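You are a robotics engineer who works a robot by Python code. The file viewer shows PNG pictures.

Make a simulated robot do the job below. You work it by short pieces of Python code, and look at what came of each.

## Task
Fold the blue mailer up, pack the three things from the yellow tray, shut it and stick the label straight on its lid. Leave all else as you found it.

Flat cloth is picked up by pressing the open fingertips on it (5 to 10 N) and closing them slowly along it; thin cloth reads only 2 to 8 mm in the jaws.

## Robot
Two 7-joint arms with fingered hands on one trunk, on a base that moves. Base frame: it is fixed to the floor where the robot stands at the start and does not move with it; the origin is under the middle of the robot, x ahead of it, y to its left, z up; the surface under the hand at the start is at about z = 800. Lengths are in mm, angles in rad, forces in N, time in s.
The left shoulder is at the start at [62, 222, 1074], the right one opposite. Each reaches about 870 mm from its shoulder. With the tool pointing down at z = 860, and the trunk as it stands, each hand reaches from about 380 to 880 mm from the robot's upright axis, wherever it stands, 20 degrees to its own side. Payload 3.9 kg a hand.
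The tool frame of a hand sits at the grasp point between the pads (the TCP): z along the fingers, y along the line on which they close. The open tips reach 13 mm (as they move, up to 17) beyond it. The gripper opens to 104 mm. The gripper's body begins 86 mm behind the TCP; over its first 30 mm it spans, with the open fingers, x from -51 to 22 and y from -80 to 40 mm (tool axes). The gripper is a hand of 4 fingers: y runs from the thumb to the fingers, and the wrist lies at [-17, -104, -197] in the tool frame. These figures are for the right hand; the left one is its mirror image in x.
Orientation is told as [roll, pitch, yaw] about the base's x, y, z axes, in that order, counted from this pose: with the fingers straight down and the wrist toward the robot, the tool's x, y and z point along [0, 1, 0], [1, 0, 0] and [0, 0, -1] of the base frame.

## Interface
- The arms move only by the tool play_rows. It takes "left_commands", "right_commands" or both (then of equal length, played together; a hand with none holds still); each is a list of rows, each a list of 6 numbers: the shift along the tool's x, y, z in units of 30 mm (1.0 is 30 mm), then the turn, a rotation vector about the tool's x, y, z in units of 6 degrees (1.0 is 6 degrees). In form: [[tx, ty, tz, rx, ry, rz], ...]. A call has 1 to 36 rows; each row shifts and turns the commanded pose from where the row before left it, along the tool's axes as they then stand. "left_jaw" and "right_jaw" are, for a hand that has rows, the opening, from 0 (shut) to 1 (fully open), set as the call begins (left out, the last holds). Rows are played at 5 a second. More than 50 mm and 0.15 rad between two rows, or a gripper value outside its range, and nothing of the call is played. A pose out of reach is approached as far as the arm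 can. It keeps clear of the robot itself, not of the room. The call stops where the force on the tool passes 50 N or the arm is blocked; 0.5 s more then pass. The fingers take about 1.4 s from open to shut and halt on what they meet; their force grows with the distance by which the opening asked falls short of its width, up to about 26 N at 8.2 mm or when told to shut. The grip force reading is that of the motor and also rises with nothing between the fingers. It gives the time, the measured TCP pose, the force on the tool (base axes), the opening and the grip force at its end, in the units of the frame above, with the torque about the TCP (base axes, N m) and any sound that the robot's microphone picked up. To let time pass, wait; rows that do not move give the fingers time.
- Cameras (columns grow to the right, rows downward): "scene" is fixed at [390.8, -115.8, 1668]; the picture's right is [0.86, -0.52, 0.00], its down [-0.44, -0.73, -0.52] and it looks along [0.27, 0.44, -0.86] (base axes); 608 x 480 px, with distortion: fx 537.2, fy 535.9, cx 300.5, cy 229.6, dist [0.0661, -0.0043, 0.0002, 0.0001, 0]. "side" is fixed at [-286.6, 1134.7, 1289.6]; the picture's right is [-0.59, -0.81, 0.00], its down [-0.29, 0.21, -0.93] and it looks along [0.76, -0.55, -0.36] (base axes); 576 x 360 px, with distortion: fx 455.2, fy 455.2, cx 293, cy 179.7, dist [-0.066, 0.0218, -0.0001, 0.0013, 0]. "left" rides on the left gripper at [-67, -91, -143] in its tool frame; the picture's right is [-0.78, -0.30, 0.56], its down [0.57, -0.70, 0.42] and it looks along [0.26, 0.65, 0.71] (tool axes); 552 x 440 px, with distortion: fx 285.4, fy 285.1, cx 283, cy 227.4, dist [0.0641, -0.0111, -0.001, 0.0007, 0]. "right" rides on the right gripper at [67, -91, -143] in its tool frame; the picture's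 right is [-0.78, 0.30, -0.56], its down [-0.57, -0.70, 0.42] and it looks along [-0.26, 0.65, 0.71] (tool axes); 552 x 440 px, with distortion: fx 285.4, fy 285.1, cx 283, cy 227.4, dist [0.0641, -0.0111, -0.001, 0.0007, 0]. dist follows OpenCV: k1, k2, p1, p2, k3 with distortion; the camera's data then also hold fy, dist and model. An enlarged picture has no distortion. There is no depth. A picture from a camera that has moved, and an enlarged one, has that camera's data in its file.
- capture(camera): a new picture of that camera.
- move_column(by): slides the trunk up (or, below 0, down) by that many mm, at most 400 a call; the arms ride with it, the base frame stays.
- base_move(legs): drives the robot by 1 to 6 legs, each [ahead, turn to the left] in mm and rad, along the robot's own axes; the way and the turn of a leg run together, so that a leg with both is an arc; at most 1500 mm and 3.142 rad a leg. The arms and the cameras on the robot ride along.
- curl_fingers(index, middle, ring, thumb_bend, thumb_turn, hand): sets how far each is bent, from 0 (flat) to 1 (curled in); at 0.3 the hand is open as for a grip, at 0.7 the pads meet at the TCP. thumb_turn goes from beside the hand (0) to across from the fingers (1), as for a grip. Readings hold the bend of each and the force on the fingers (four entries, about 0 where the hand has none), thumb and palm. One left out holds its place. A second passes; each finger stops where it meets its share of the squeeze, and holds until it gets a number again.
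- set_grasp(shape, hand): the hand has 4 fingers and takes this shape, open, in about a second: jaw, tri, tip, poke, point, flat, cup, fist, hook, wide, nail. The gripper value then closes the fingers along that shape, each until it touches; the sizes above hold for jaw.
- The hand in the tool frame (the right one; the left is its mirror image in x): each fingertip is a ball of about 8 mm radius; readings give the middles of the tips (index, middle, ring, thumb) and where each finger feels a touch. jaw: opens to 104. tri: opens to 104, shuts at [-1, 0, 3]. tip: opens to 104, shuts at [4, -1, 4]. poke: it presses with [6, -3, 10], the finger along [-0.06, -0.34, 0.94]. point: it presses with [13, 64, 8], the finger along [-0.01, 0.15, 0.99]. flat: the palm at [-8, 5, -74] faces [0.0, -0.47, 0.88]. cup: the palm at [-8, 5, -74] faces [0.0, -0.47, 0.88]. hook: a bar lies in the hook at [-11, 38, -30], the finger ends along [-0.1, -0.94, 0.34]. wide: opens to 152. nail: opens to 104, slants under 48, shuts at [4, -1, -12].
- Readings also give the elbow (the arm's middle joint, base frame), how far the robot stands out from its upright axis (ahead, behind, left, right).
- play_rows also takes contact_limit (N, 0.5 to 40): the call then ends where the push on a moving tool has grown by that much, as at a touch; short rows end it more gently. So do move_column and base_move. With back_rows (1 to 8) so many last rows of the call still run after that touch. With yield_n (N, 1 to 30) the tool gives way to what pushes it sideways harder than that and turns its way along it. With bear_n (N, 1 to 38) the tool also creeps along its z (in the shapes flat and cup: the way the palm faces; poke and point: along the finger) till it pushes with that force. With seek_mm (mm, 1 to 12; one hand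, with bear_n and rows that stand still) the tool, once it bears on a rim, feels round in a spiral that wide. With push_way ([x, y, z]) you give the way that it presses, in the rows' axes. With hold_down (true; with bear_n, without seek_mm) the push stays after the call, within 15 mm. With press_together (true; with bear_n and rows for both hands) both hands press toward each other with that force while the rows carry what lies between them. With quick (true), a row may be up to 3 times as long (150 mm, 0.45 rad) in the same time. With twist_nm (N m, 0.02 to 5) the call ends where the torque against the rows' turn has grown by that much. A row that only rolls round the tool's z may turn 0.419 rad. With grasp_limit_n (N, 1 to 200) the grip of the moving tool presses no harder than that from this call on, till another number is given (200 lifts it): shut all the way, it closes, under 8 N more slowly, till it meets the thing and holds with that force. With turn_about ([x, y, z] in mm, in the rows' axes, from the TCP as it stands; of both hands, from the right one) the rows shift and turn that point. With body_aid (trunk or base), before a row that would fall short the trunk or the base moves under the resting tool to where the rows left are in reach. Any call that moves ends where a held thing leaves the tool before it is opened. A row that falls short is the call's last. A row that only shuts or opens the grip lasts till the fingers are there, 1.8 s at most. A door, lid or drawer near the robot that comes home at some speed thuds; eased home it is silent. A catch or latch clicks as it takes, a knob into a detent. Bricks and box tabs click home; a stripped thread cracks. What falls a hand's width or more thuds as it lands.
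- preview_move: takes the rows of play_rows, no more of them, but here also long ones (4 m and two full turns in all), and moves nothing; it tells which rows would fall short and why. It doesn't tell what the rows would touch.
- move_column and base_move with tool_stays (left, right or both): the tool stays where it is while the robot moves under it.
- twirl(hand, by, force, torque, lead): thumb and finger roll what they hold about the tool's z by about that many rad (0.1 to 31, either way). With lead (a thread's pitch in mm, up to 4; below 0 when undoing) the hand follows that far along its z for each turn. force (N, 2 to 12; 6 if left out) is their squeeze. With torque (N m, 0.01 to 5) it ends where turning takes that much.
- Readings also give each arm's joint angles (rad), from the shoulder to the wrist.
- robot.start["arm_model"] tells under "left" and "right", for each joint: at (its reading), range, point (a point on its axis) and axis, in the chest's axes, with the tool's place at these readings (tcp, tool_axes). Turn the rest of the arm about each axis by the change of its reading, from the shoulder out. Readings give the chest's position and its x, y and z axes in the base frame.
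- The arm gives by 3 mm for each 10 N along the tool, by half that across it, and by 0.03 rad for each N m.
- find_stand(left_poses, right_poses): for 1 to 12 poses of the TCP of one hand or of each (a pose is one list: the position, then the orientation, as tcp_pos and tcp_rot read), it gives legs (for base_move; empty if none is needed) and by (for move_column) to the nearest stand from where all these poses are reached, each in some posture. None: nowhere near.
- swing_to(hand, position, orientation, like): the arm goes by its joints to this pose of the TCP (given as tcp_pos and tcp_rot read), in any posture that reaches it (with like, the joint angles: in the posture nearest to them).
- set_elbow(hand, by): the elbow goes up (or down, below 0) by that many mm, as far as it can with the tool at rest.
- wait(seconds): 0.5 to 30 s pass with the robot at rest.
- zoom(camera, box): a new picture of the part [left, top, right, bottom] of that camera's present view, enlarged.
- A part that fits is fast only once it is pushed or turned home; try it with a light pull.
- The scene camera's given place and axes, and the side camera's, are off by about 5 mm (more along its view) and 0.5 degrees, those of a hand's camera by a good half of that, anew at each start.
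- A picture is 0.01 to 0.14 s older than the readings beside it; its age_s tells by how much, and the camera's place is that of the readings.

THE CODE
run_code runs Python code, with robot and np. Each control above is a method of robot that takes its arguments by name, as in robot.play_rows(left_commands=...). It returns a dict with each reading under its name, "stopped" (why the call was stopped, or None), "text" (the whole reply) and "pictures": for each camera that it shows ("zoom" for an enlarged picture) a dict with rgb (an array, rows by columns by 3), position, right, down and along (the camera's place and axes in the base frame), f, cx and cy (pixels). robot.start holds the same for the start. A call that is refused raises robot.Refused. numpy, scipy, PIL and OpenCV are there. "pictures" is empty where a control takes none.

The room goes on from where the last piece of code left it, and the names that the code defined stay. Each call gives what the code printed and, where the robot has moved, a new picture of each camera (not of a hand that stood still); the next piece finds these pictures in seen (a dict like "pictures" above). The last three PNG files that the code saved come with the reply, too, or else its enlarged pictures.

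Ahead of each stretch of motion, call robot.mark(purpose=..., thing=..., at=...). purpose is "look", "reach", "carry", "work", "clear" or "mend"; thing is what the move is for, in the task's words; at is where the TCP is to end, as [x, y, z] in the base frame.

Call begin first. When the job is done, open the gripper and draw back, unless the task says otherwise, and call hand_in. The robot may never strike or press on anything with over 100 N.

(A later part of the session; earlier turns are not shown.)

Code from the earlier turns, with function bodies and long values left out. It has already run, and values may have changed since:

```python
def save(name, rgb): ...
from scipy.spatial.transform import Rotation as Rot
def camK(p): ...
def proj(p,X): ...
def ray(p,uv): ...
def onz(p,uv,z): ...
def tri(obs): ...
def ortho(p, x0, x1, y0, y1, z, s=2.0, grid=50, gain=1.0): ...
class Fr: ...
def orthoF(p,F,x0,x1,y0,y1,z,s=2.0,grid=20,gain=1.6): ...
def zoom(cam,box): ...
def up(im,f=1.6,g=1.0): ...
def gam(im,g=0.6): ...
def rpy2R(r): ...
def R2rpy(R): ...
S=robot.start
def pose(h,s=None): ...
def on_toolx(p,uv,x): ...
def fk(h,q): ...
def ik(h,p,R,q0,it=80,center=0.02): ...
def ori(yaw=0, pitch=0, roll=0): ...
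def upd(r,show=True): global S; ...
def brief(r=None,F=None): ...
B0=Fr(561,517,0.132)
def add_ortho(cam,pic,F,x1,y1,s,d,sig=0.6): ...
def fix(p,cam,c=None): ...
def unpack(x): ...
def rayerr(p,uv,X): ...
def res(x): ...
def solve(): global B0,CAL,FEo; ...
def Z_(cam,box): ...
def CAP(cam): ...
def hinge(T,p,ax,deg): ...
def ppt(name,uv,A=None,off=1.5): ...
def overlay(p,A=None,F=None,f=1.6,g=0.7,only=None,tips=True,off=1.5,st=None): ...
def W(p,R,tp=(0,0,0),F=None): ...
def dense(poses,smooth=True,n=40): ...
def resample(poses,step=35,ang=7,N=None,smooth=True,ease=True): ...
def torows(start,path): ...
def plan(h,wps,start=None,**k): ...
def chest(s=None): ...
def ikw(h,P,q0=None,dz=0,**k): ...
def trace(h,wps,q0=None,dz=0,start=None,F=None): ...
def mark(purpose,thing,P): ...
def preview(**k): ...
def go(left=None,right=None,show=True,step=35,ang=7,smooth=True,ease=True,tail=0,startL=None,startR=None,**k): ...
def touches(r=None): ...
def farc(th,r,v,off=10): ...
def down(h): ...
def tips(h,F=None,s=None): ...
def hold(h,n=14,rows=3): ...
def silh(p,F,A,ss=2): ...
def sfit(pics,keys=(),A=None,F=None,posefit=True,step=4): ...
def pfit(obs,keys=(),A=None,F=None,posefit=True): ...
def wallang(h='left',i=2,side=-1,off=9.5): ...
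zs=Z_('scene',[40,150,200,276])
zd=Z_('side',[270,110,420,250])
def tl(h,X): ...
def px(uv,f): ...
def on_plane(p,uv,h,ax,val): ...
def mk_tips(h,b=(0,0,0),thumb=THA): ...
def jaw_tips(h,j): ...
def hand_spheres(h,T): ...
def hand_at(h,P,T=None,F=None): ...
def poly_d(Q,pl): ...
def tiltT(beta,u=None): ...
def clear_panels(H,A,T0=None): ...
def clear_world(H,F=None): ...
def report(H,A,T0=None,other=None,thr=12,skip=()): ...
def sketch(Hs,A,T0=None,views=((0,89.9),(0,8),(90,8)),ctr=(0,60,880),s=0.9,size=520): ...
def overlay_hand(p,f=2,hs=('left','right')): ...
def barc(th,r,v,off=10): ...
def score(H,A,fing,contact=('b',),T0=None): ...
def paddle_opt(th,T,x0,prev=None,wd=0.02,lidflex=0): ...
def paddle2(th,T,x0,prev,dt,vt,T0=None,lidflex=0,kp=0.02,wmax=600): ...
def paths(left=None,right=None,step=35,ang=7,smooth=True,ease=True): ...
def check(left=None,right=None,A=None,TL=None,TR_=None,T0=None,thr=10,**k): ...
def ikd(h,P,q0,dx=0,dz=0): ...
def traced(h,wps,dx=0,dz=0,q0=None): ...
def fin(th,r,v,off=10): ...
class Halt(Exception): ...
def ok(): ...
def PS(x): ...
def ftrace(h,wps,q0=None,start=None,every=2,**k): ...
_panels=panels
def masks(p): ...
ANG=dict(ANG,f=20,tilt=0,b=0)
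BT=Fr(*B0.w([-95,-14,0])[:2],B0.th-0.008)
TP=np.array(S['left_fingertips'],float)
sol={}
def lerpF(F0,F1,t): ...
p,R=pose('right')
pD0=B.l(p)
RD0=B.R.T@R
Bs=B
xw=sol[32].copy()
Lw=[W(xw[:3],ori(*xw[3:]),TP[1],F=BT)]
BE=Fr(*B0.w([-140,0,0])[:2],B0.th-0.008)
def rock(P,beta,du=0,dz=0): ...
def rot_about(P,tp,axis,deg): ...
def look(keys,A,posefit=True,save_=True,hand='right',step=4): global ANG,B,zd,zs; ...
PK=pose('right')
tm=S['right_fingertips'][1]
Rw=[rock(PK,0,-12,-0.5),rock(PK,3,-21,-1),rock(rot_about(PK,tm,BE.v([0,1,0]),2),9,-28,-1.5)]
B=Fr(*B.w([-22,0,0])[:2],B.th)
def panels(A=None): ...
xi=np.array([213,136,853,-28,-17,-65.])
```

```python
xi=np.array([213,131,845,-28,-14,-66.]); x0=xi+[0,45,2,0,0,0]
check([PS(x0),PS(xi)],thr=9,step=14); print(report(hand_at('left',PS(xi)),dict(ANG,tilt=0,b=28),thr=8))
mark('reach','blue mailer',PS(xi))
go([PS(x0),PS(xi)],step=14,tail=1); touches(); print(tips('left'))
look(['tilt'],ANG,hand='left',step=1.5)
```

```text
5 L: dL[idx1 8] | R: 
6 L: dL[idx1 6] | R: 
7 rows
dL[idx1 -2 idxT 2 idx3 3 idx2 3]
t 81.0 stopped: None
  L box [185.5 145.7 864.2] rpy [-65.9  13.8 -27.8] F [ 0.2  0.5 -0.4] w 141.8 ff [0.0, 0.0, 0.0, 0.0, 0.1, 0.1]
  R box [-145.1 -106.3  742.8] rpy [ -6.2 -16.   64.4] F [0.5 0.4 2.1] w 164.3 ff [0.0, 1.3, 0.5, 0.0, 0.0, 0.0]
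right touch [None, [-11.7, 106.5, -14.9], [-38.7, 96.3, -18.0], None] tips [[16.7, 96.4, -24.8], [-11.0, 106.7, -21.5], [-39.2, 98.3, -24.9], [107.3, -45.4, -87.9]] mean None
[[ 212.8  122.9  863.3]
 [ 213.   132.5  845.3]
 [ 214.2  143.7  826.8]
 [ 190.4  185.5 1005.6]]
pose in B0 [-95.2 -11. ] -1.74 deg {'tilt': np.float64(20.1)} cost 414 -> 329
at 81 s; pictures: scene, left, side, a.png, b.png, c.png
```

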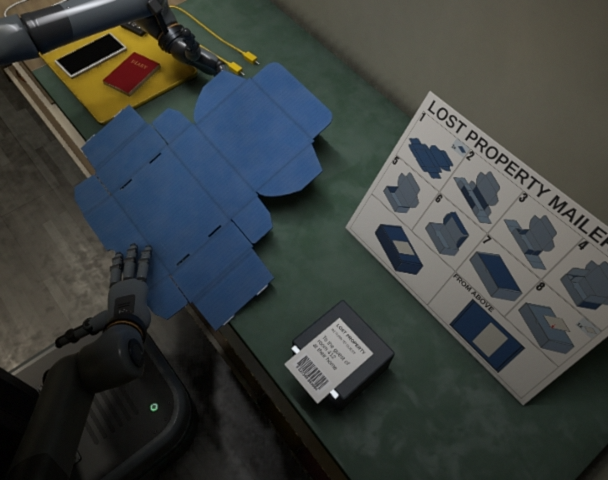

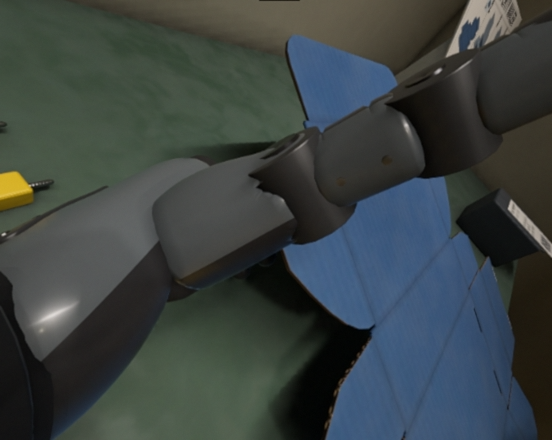

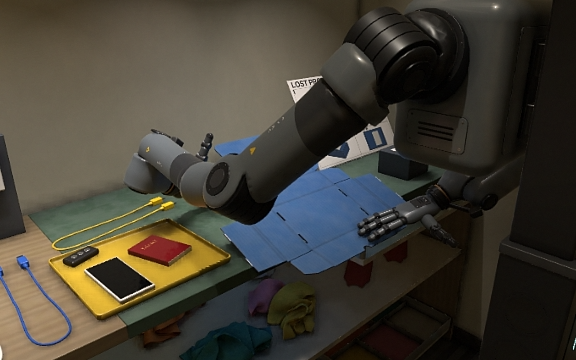

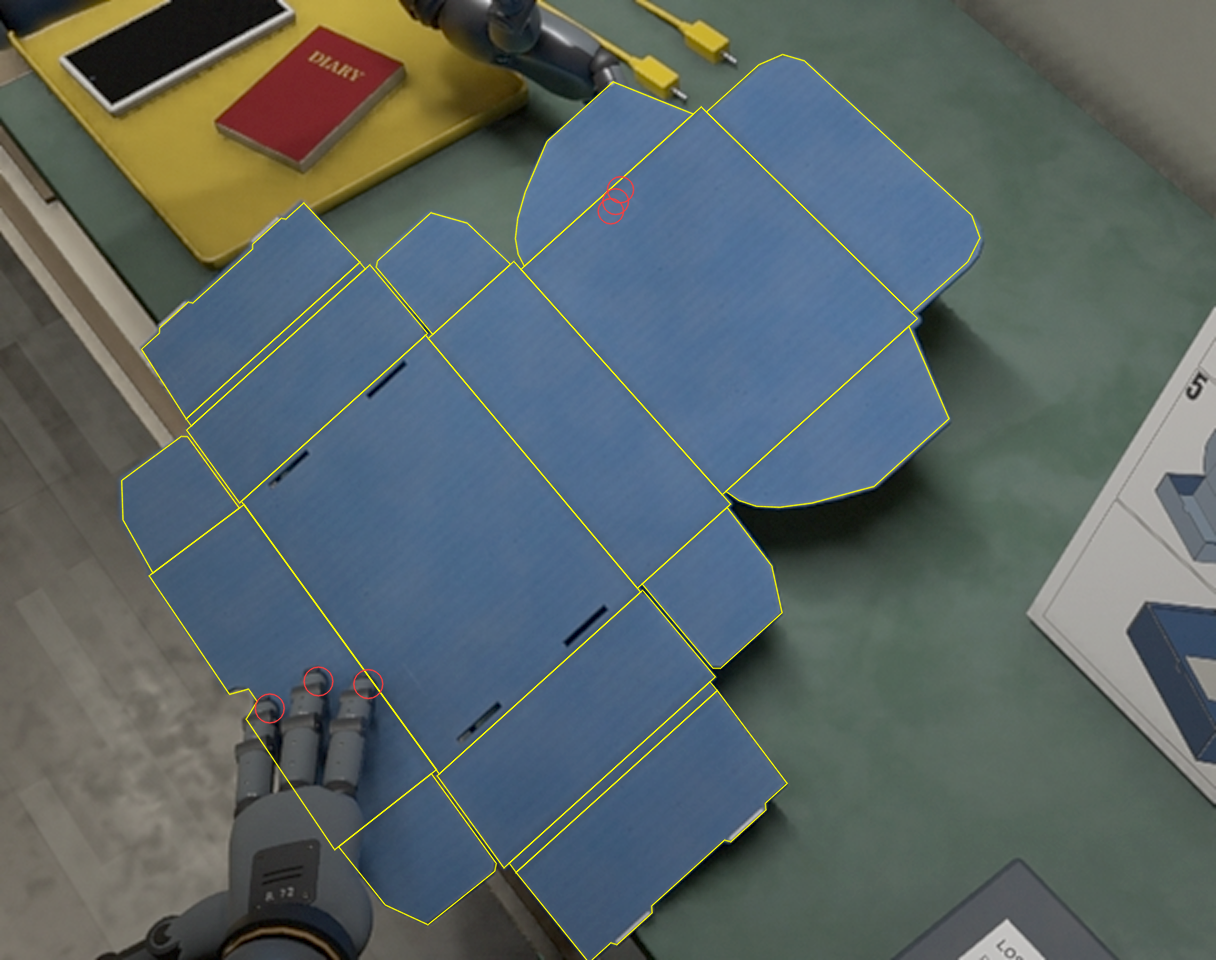

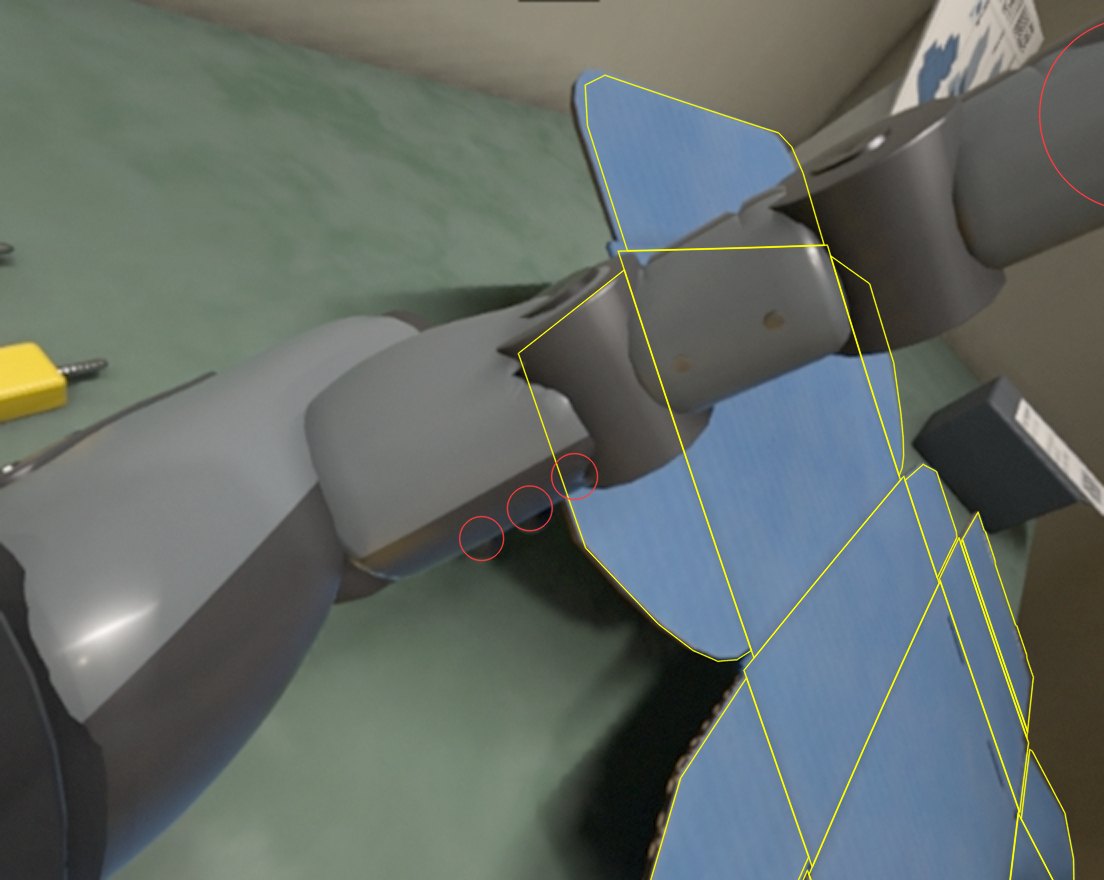

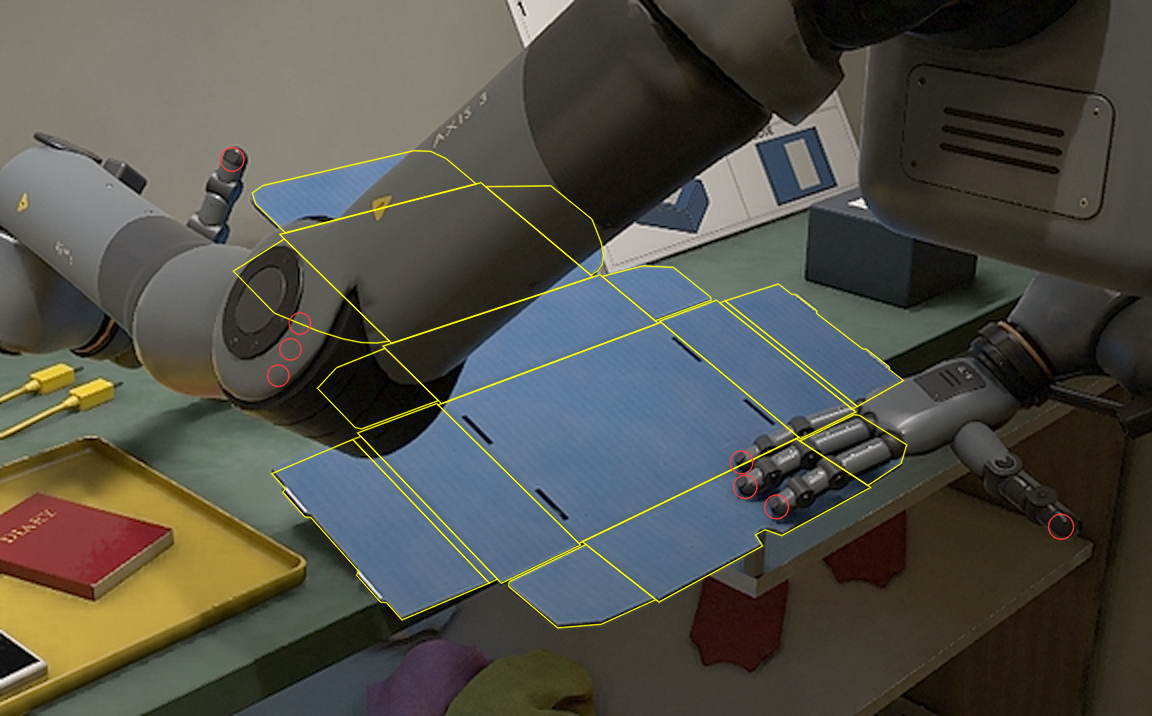

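```python
TRF=np.array([[16.7,96.4,-25.5],[-11,107,-21.5],[-39.2,98.3,-25.4],[107.3,-45.4,-87.9]])
RHo=ori(42,15,-0.5); hp=np.array([0,15,809.5]); HOLD=W(hp,RHo,TRF[1])
p,R=pose('right'); tm=TRF[1]; c0=B.l(p+R@tm)
Rw=[(p+B.v([-1,0,14]),R),W((-55,-5,832),ori(52,17,-6),tm),W(hp+[-5,0,30],ori(43,16,-3),tm),W(hp+[-3,0,18],RHo,tm),W(hp+[0,0,2],RHo,tm)]
check(right=Rw[:3],A=dict(ANG,tilt=18),TR_=TRF,thr=6,step=14); ftrace('right',Rw)
pl,Rl=pose('left')
r=go(right=Rw,step=14,dry=True)
```

```text
0 L:  | R: base[ringT 4] f[midT 3 ringT 4 ring3 6]
10 rows
 q4 [2.3 2.3 2.3 2.2] 
 q5 [-0.1 -0.2 -0.2 -0.2] 
 q6 [-0.1 -0.3 -0.5 -0.5] 
 q7 [0.2 0.2 0.3 0.3] maxerr 0
every row is in reach
right fingertips at the last pose, as now bent (base frame): [[437.0, 517.0, 812.0], [466.0, 507.0, 811.0], [480.0, 480.0, 812.0], [269.0, 462.0, 835.0]]
at 81 s; pictures: scene, side
```

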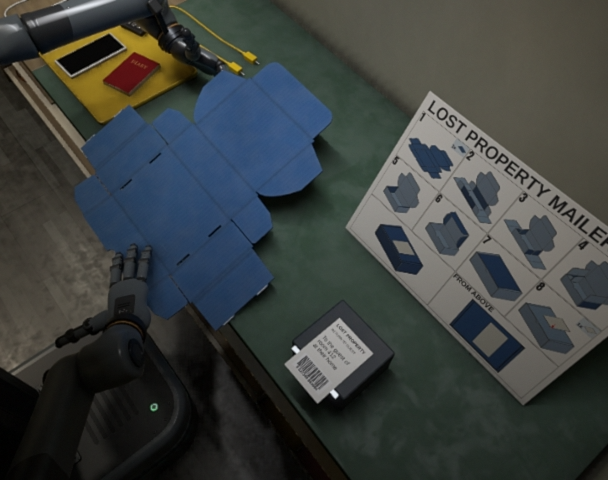

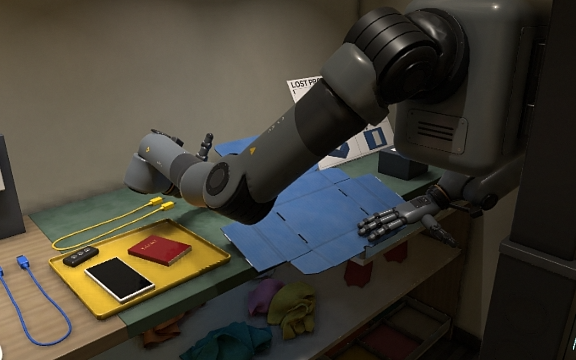

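```python
mark('work','blue mailer',HOLD)
go(right=Rw[:4],step=16,show=False); ok()
go(right=Rw[4:],step=5,ease=False); ok(); touches()
hold('right',24,rows=4); touches(); print(tips('right'),tips('left'))
look(['tilt','b','l','dL'],dict(ANG,tilt=0.01,b=28),hand='left',step=3)
```

```text
t 84.5 stopped: None
  L box [185.2 145.6 864. ] rpy [-66.1  13.9 -27.9] F [ 0.4  0.1 -1.5] w 142.0 ff [1.1, 0.1, 0.0, 0.1, 0.1, 0.0]
  R box [-79.1 -42.1 767.1] rpy [ -0.6 -16.2  42.2] F [-1.  -1.8  4.9] w 164.4 ff [0.0, 3.0, 2.2, 0.1, 0.0, 0.1]
left touch [[-20.5, 35.4, -53.2], None, None, None] tips [[-10.0, 35.7, 2.5], [10.6, 34.1, 3.5], [32.2, 34.4, 1.6], [-107.0, -47.6, -88.8]] mean None
right touch [None, [-12.2, 106.3, -14.9], [-38.9, 96.5, -20.0], None] tips [[16.7, 96.4, -24.8], [-11.1, 107.3, -20.9], [-39.0, 98.4, -26.0], [107.3, -45.4, -87.9]] mean None
t 85.8 stopped: None
  L box [185.1 145.6 864.2] rpy [-66.1  13.9 -27.9] F [-0.3  0.3 -2.5] w 143.7 ff [1.7, 0.0, 0.0, 0.0, 0.0, 0.0]
  R box [-79.6 -41.6 754.3] rpy [ -0.8 -17.8  41.9] F [-2.3 -3.6 13.2] w 165.0 ff [3.1, 5.6, 3.4, 0.0, 0.2, 0.0]
left touch [[-18.1, 34.4, -50.4], None, None, None] tips [[-10.5, 39.4, 3.0], [10.6, 34.1, 3.5], [32.2, 34.4, 1.6], [-107.0, -47.6, -88.8]] mean [0.28, 0.45, -1.68]
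right touch [[17.2, 96.0, -22.3], [-10.7, 108.1, -19.6], [-39.0, 98.5, -23.0], None] tips [[17.3, 97.8, -27.0], [-11.2, 109.8, -25.1], [-39.3, 100.2, -27.6], [107.3, -45.4, -87.9]] mean [-1.2, -2.28, 9.26]
[[ -28.3   28.3  809.7]
 [  -0.4   15.   811.9]
 [  10.9  -12.6  811.8]
 [-204.    -7.5  822.7]] [[ 217.4  120.6  862.9]
 [ 212.5  132.3  845.2]
 [ 213.7  143.6  826.8]
 [ 190.2  185.6 1005.5]]
pose in B0 [-93.9 -10.5] -1.95 deg {'tilt': np.float64(2.7), 'b': np.float64(23.1), 'l': np.float64(-0.4), 'dL': np.float64(5.7)} cost 2581 -> 662
at 86 s; pictures: scene, right, side, a.png, b.png, c.png
```

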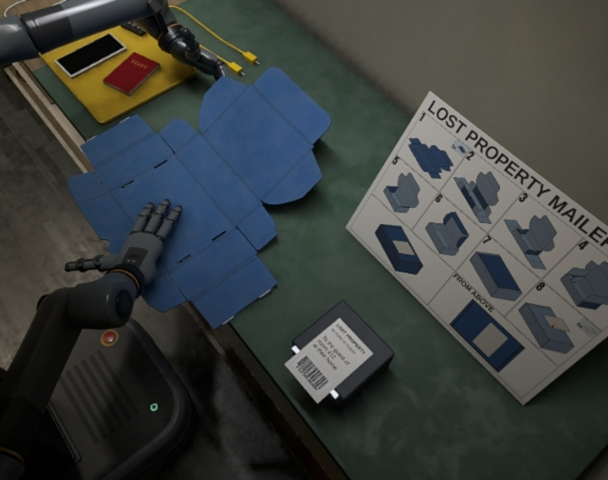

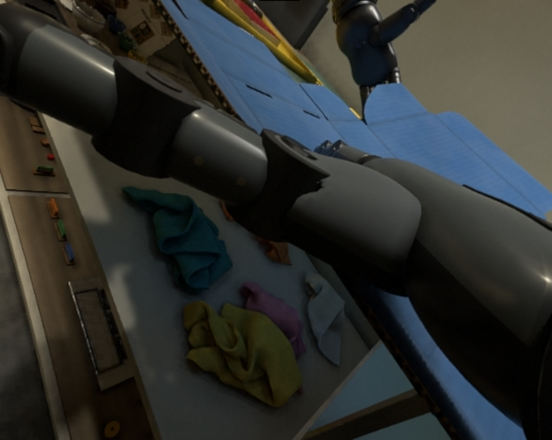

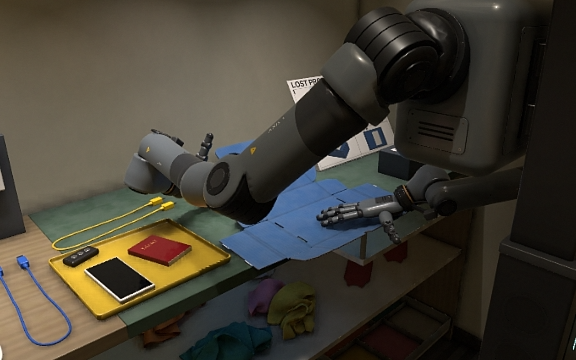

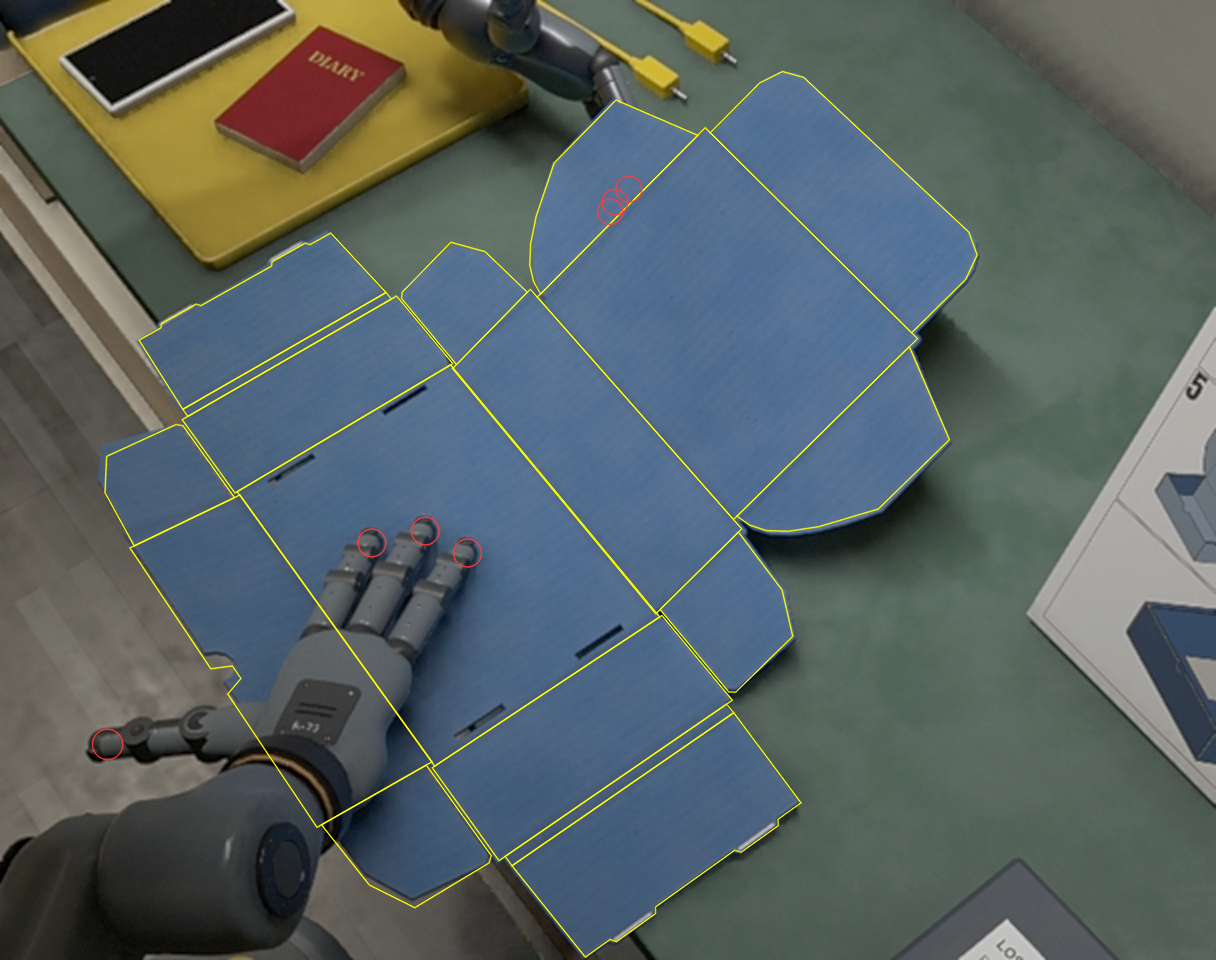

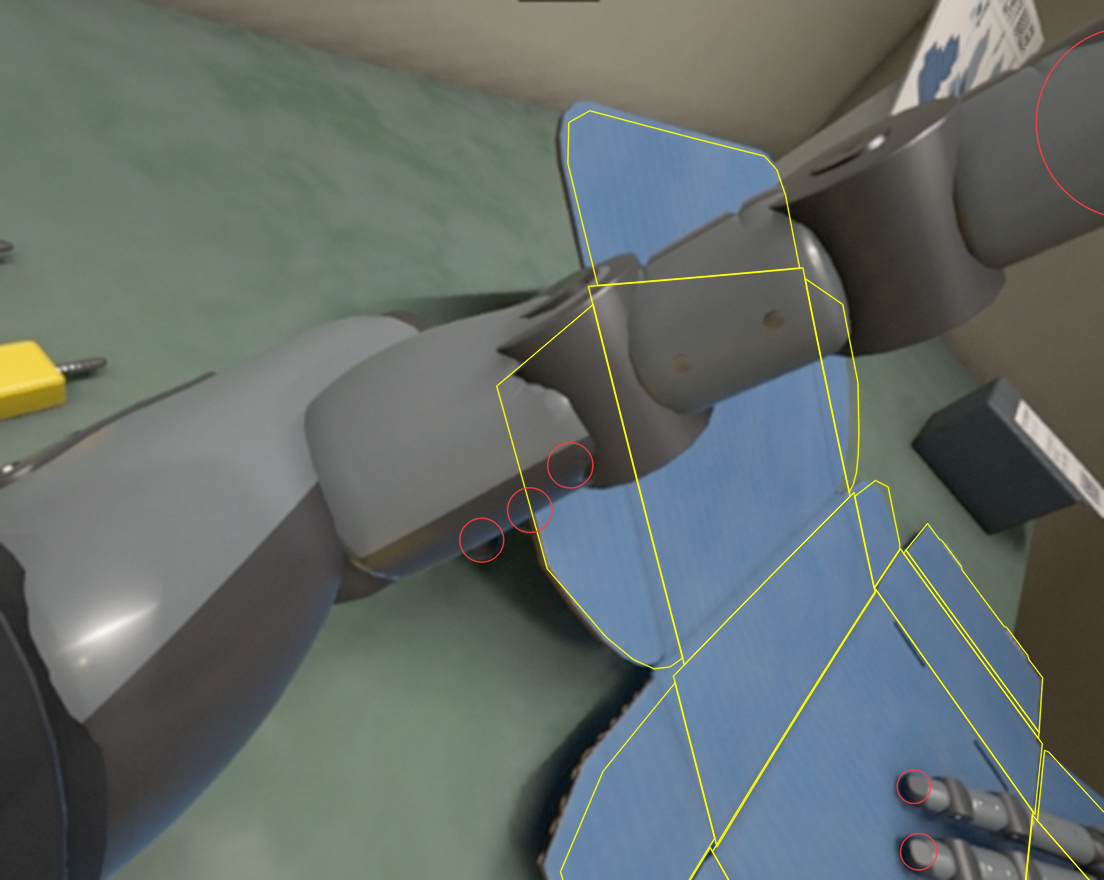

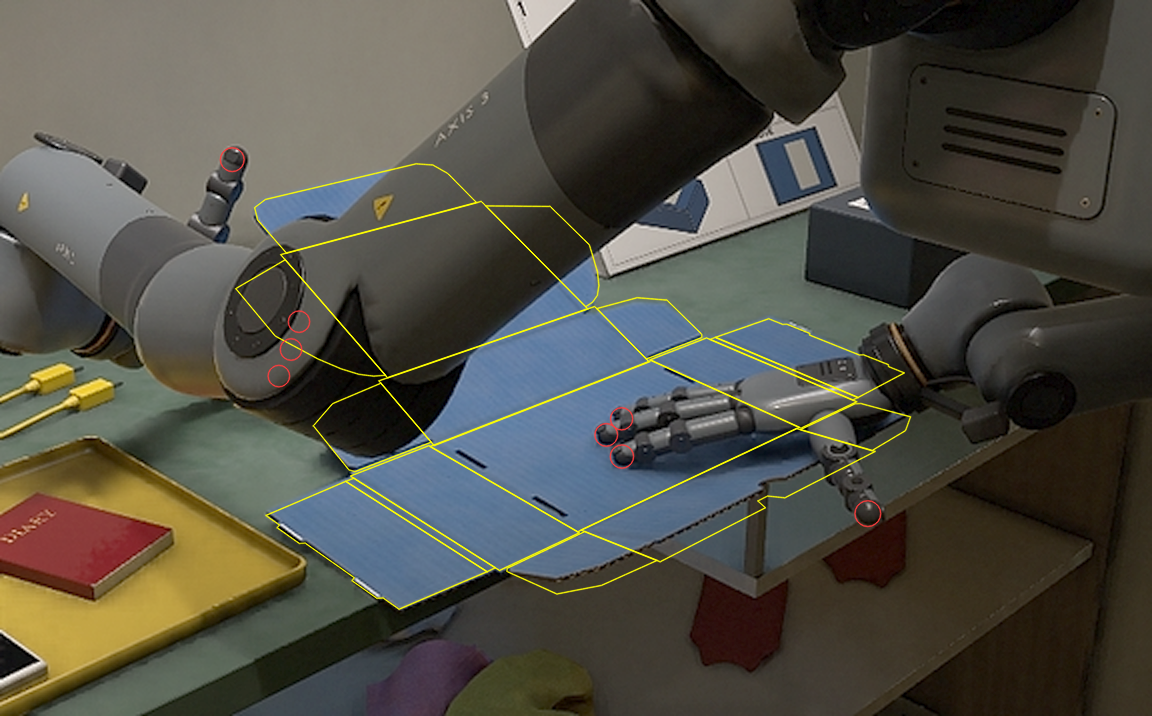

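```python
p,R=pose('right')
mark('work','blue mailer',PS(sol[143]))
go(right=[rot_about((p,R),TRF[1],R[:,0],3)],ang=1,ease=False,tail=2,bear_n=21,hold_down=True,push_way=down('right')); ok()
ANG=dict(ANG,tilt=0,f=20,dL=0,l=0)
Lw=[PS(sol[k]) for k in (32,42,55,70)]
go(Lw,step=14,tail=2); touches(); print(tips('left'))
look(['b','l','dL'],dict(ANG,b=70),hand='left',step=3)
```

```text
t 87.4 stopped: None
  L box [183.3 143.5 864.6] rpy [-66.   13.9 -27.6] F [ 2.  -0.  -1.8] w 141.4 ff [2.4, 0.1, 0.0, 0.1, 0.0, 0.1]
  R box [-81.8 -43.  753.6] rpy [ -0.5 -16.   42.1] F [-2.5 -3.6 19.8] w 163.8 ff [5.6, 7.9, 4.6, 0.0, 1.1, 0.1]
t 90.4 stopped: None
  L box [ 94.5 136.2 911.6] rpy [-60.   11.8 -28.3] F [ 1.3  1.8 -0.6] w 142.6 ff [1.7, 0.0, 0.1, 0.0, 0.1, 0.1]
  R box [-82.  -43.7 749.9] rpy [ -0.6 -16.3  41.9] F [-1.  -3.4 21.1] w 164.5 ff [6.2, 8.0, 5.0, 0.1, 1.0, 0.1]
left touch [[-13.3, 32.2, 4.9], None, None, None] tips [[-10.3, 37.4, 1.7], [10.6, 34.1, 3.5], [32.2, 34.4, 1.6], [-107.0, -47.6, -88.8]] mean [1.85, 0.0, -0.24]
right touch [[17.2, 99.8, -25.8], [-10.9, 109.7, -23.1], [-39.6, 99.8, -24.8], [26.4, -30.8, -81.3]] tips [[17.0, 100.4, -31.5], [-10.8, 112.2, -27.9], [-38.8, 102.4, -29.8], [107.9, -44.0, -88.3]] mean [-1.64, -3.29, 20.69]
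[[ 125.1  112.2  911.8]
 [ 123.   123.4  893.9]
 [ 126.   135.9  876.5]
 [  89.3  165.5 1055.5]]
pose in B0 [-95.4  -9.6] -1.89 deg {'b': np.float64(67.9), 'l': np.float64(1.9), 'dL': np.float64(-0.9)} cost 864 -> 514
at 91 s; pictures: scene, right, left, side, a.png, b.png, c.png
```

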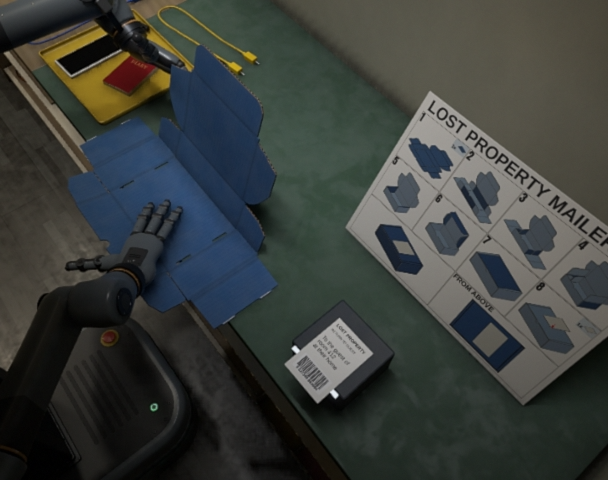

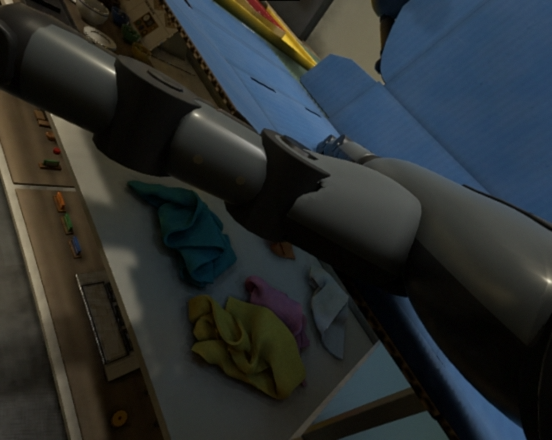

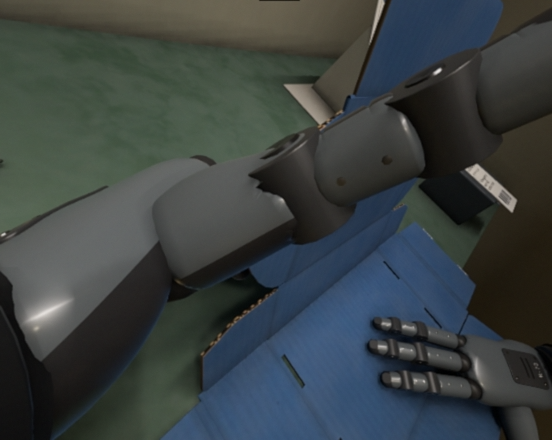

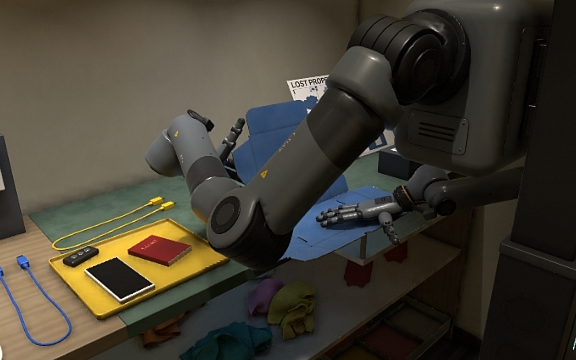

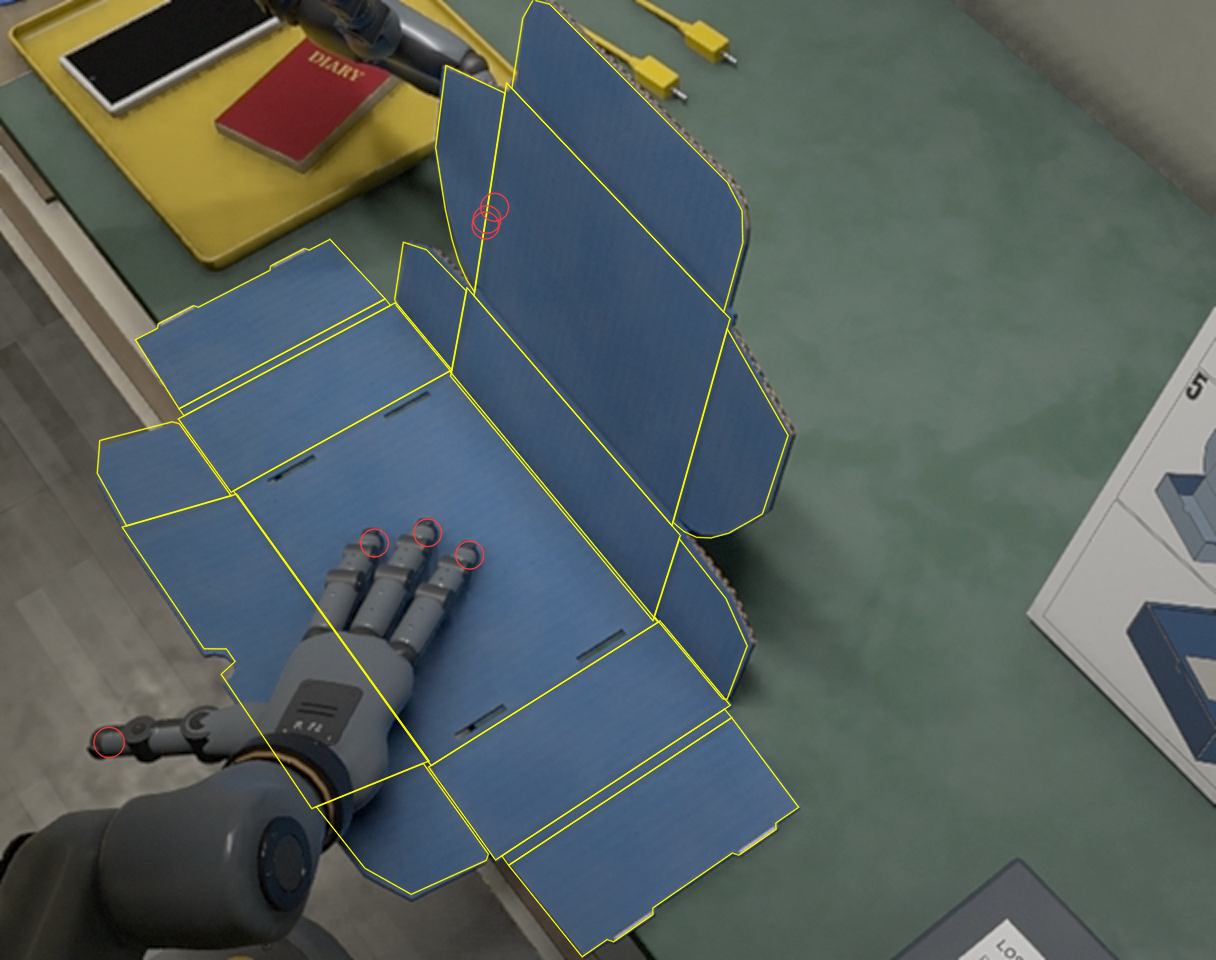

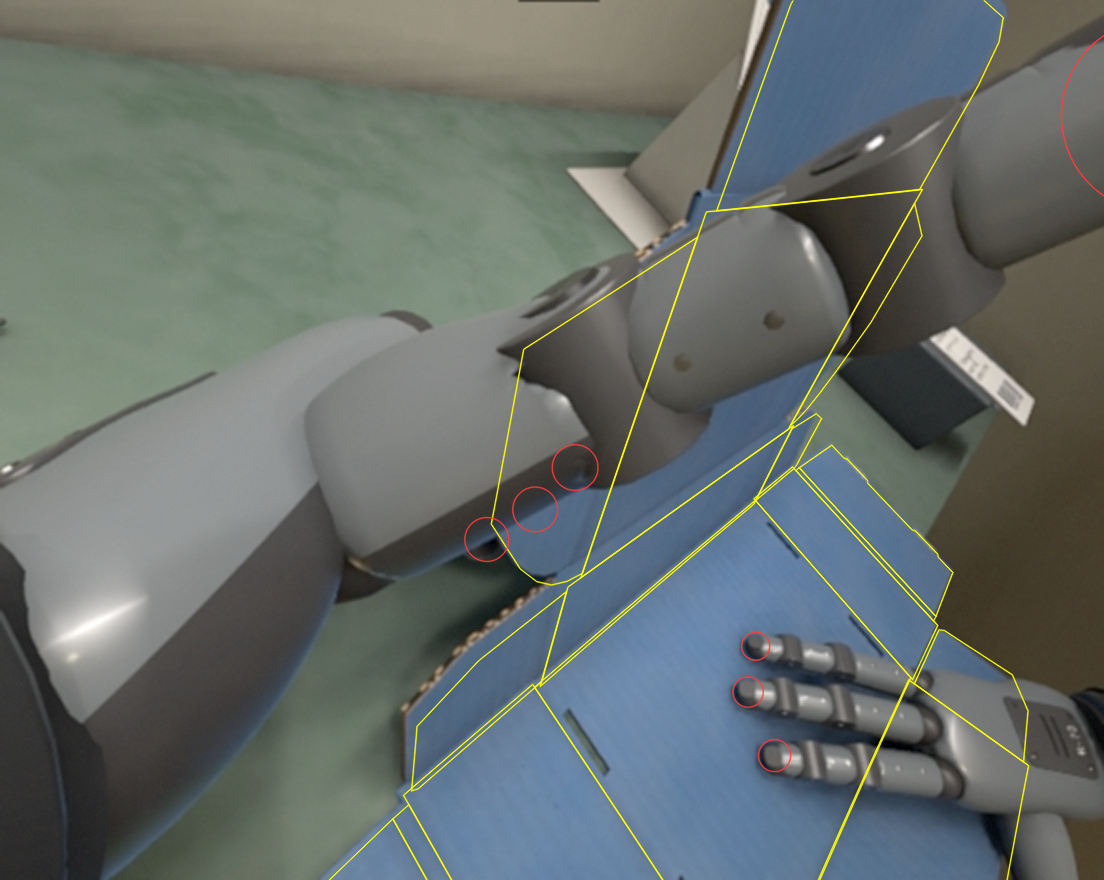

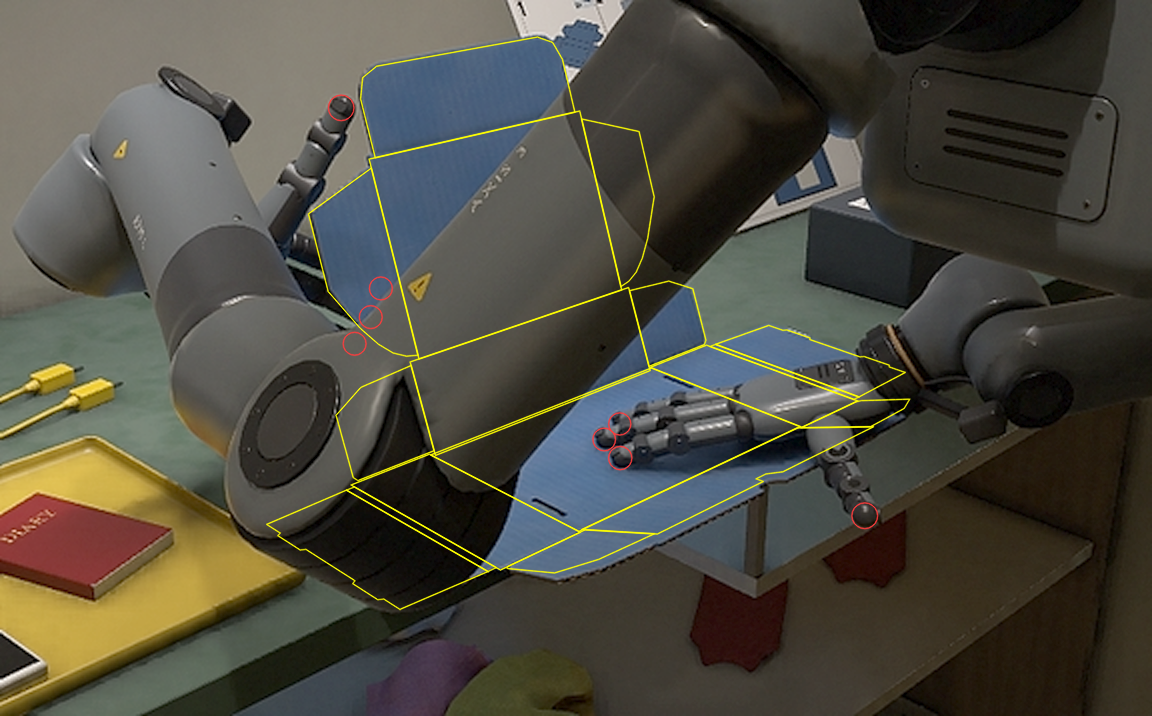

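```python
x=sol[120]
for th,dt,vt in ((105,102,100),(120,95,96),(134,90,94),(148,86,92)):
    x=paddle2(th,TP,np.r_[barc(th,dt+15,vt,18),x[3:]],x.copy(),dt,vt,lidflex=2); sol[th]=x
print(report(hand_at('right',pose('right')),dict(ANG,b=148,l=2),thr=12,skip=('table','base')),B.l(S['left_elbow']))
Lw=[PS(sol[k]) for k in (90,105,120,134,148)]
go(Lw,step=13,tail=3); touches(); print(tips('left'))
look(['b','l'],dict(ANG,b=146,l=2,dL=0),hand='left',step=2)
```

```text
105 [ 52.  87. 920. -28. -12. -60.] ringT d 102 v 100 wr 398 l[ringT -0 midT 2 ring3 5 idxT 6] dL[ringT 0 ring3 5]
120 [ 30.  83. 906. -28. -12. -60.] ringT d 95 v 96 wr 386 l[ringT 0 ring3 5] dL[ringT 2 ring3 5]
134 [ 14.  81. 890. -28. -12. -60.] ringT d 90 v 94 wr 380 l[ringT 0 ring3 4] dL[ringT 3 ring3 6]
148 [  2.  79. 872. -28. -12. -60.] ringT d 86 v 92 wr 380 l[ringT -0 ring3 3] dL[ringT 5 ring3 6]
f[th1 -6 palm 9] efR[palm 10] [-238.488  400.058 1006.6  ]
t 94.5 stopped: None
  L box [-25.3  95.  894.3] rpy [-59.5  11.4 -27.8] F [-0.1  2.4 11.9] w 141.7 ff [0.2, 0.1, 10.7, 0.1, 0.1, 0.1]
  R box [-80.6 -44.4 749.9] rpy [ -0.5 -16.3  41.9] F [ 0.1 -3.5 20. ] w 164.7 ff [6.1, 8.0, 5.1, 0.0, 0.7, 0.0]
left touch [None, None, [37.1, 36.9, 8.0], None] tips [[-9.8, 34.0, 2.7], [10.6, 34.1, 3.5], [33.4, 37.4, -0.8], [-107.0, -47.6, -88.8]] mean [1.51, 3.53, 11.28]
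right touch [[17.0, 99.3, -26.4], [-10.9, 110.0, -21.0], [-38.1, 99.6, -24.7], [25.8, -30.7, -80.5]] tips [[17.0, 100.4, -31.5], [-10.8, 112.2, -27.9], [-38.8, 102.4, -29.8], [107.9, -44.0, -88.3]] mean [-0.23, -3.42, 20.16]
[[   2.    72.3  894.5]
 [   3.5   82.5  876.9]
 [  10.4   96.1  859.1]
 [ -32.3  123.7 1038.3]]
pose in B0 [-93.8 -10.2] -2.07 deg {'b': np.float64(150.0), 'l': np.float64(5.7)} cost 1933 -> 973
at 94 s; pictures: scene, left, side, a.png, b.png, c.png
```

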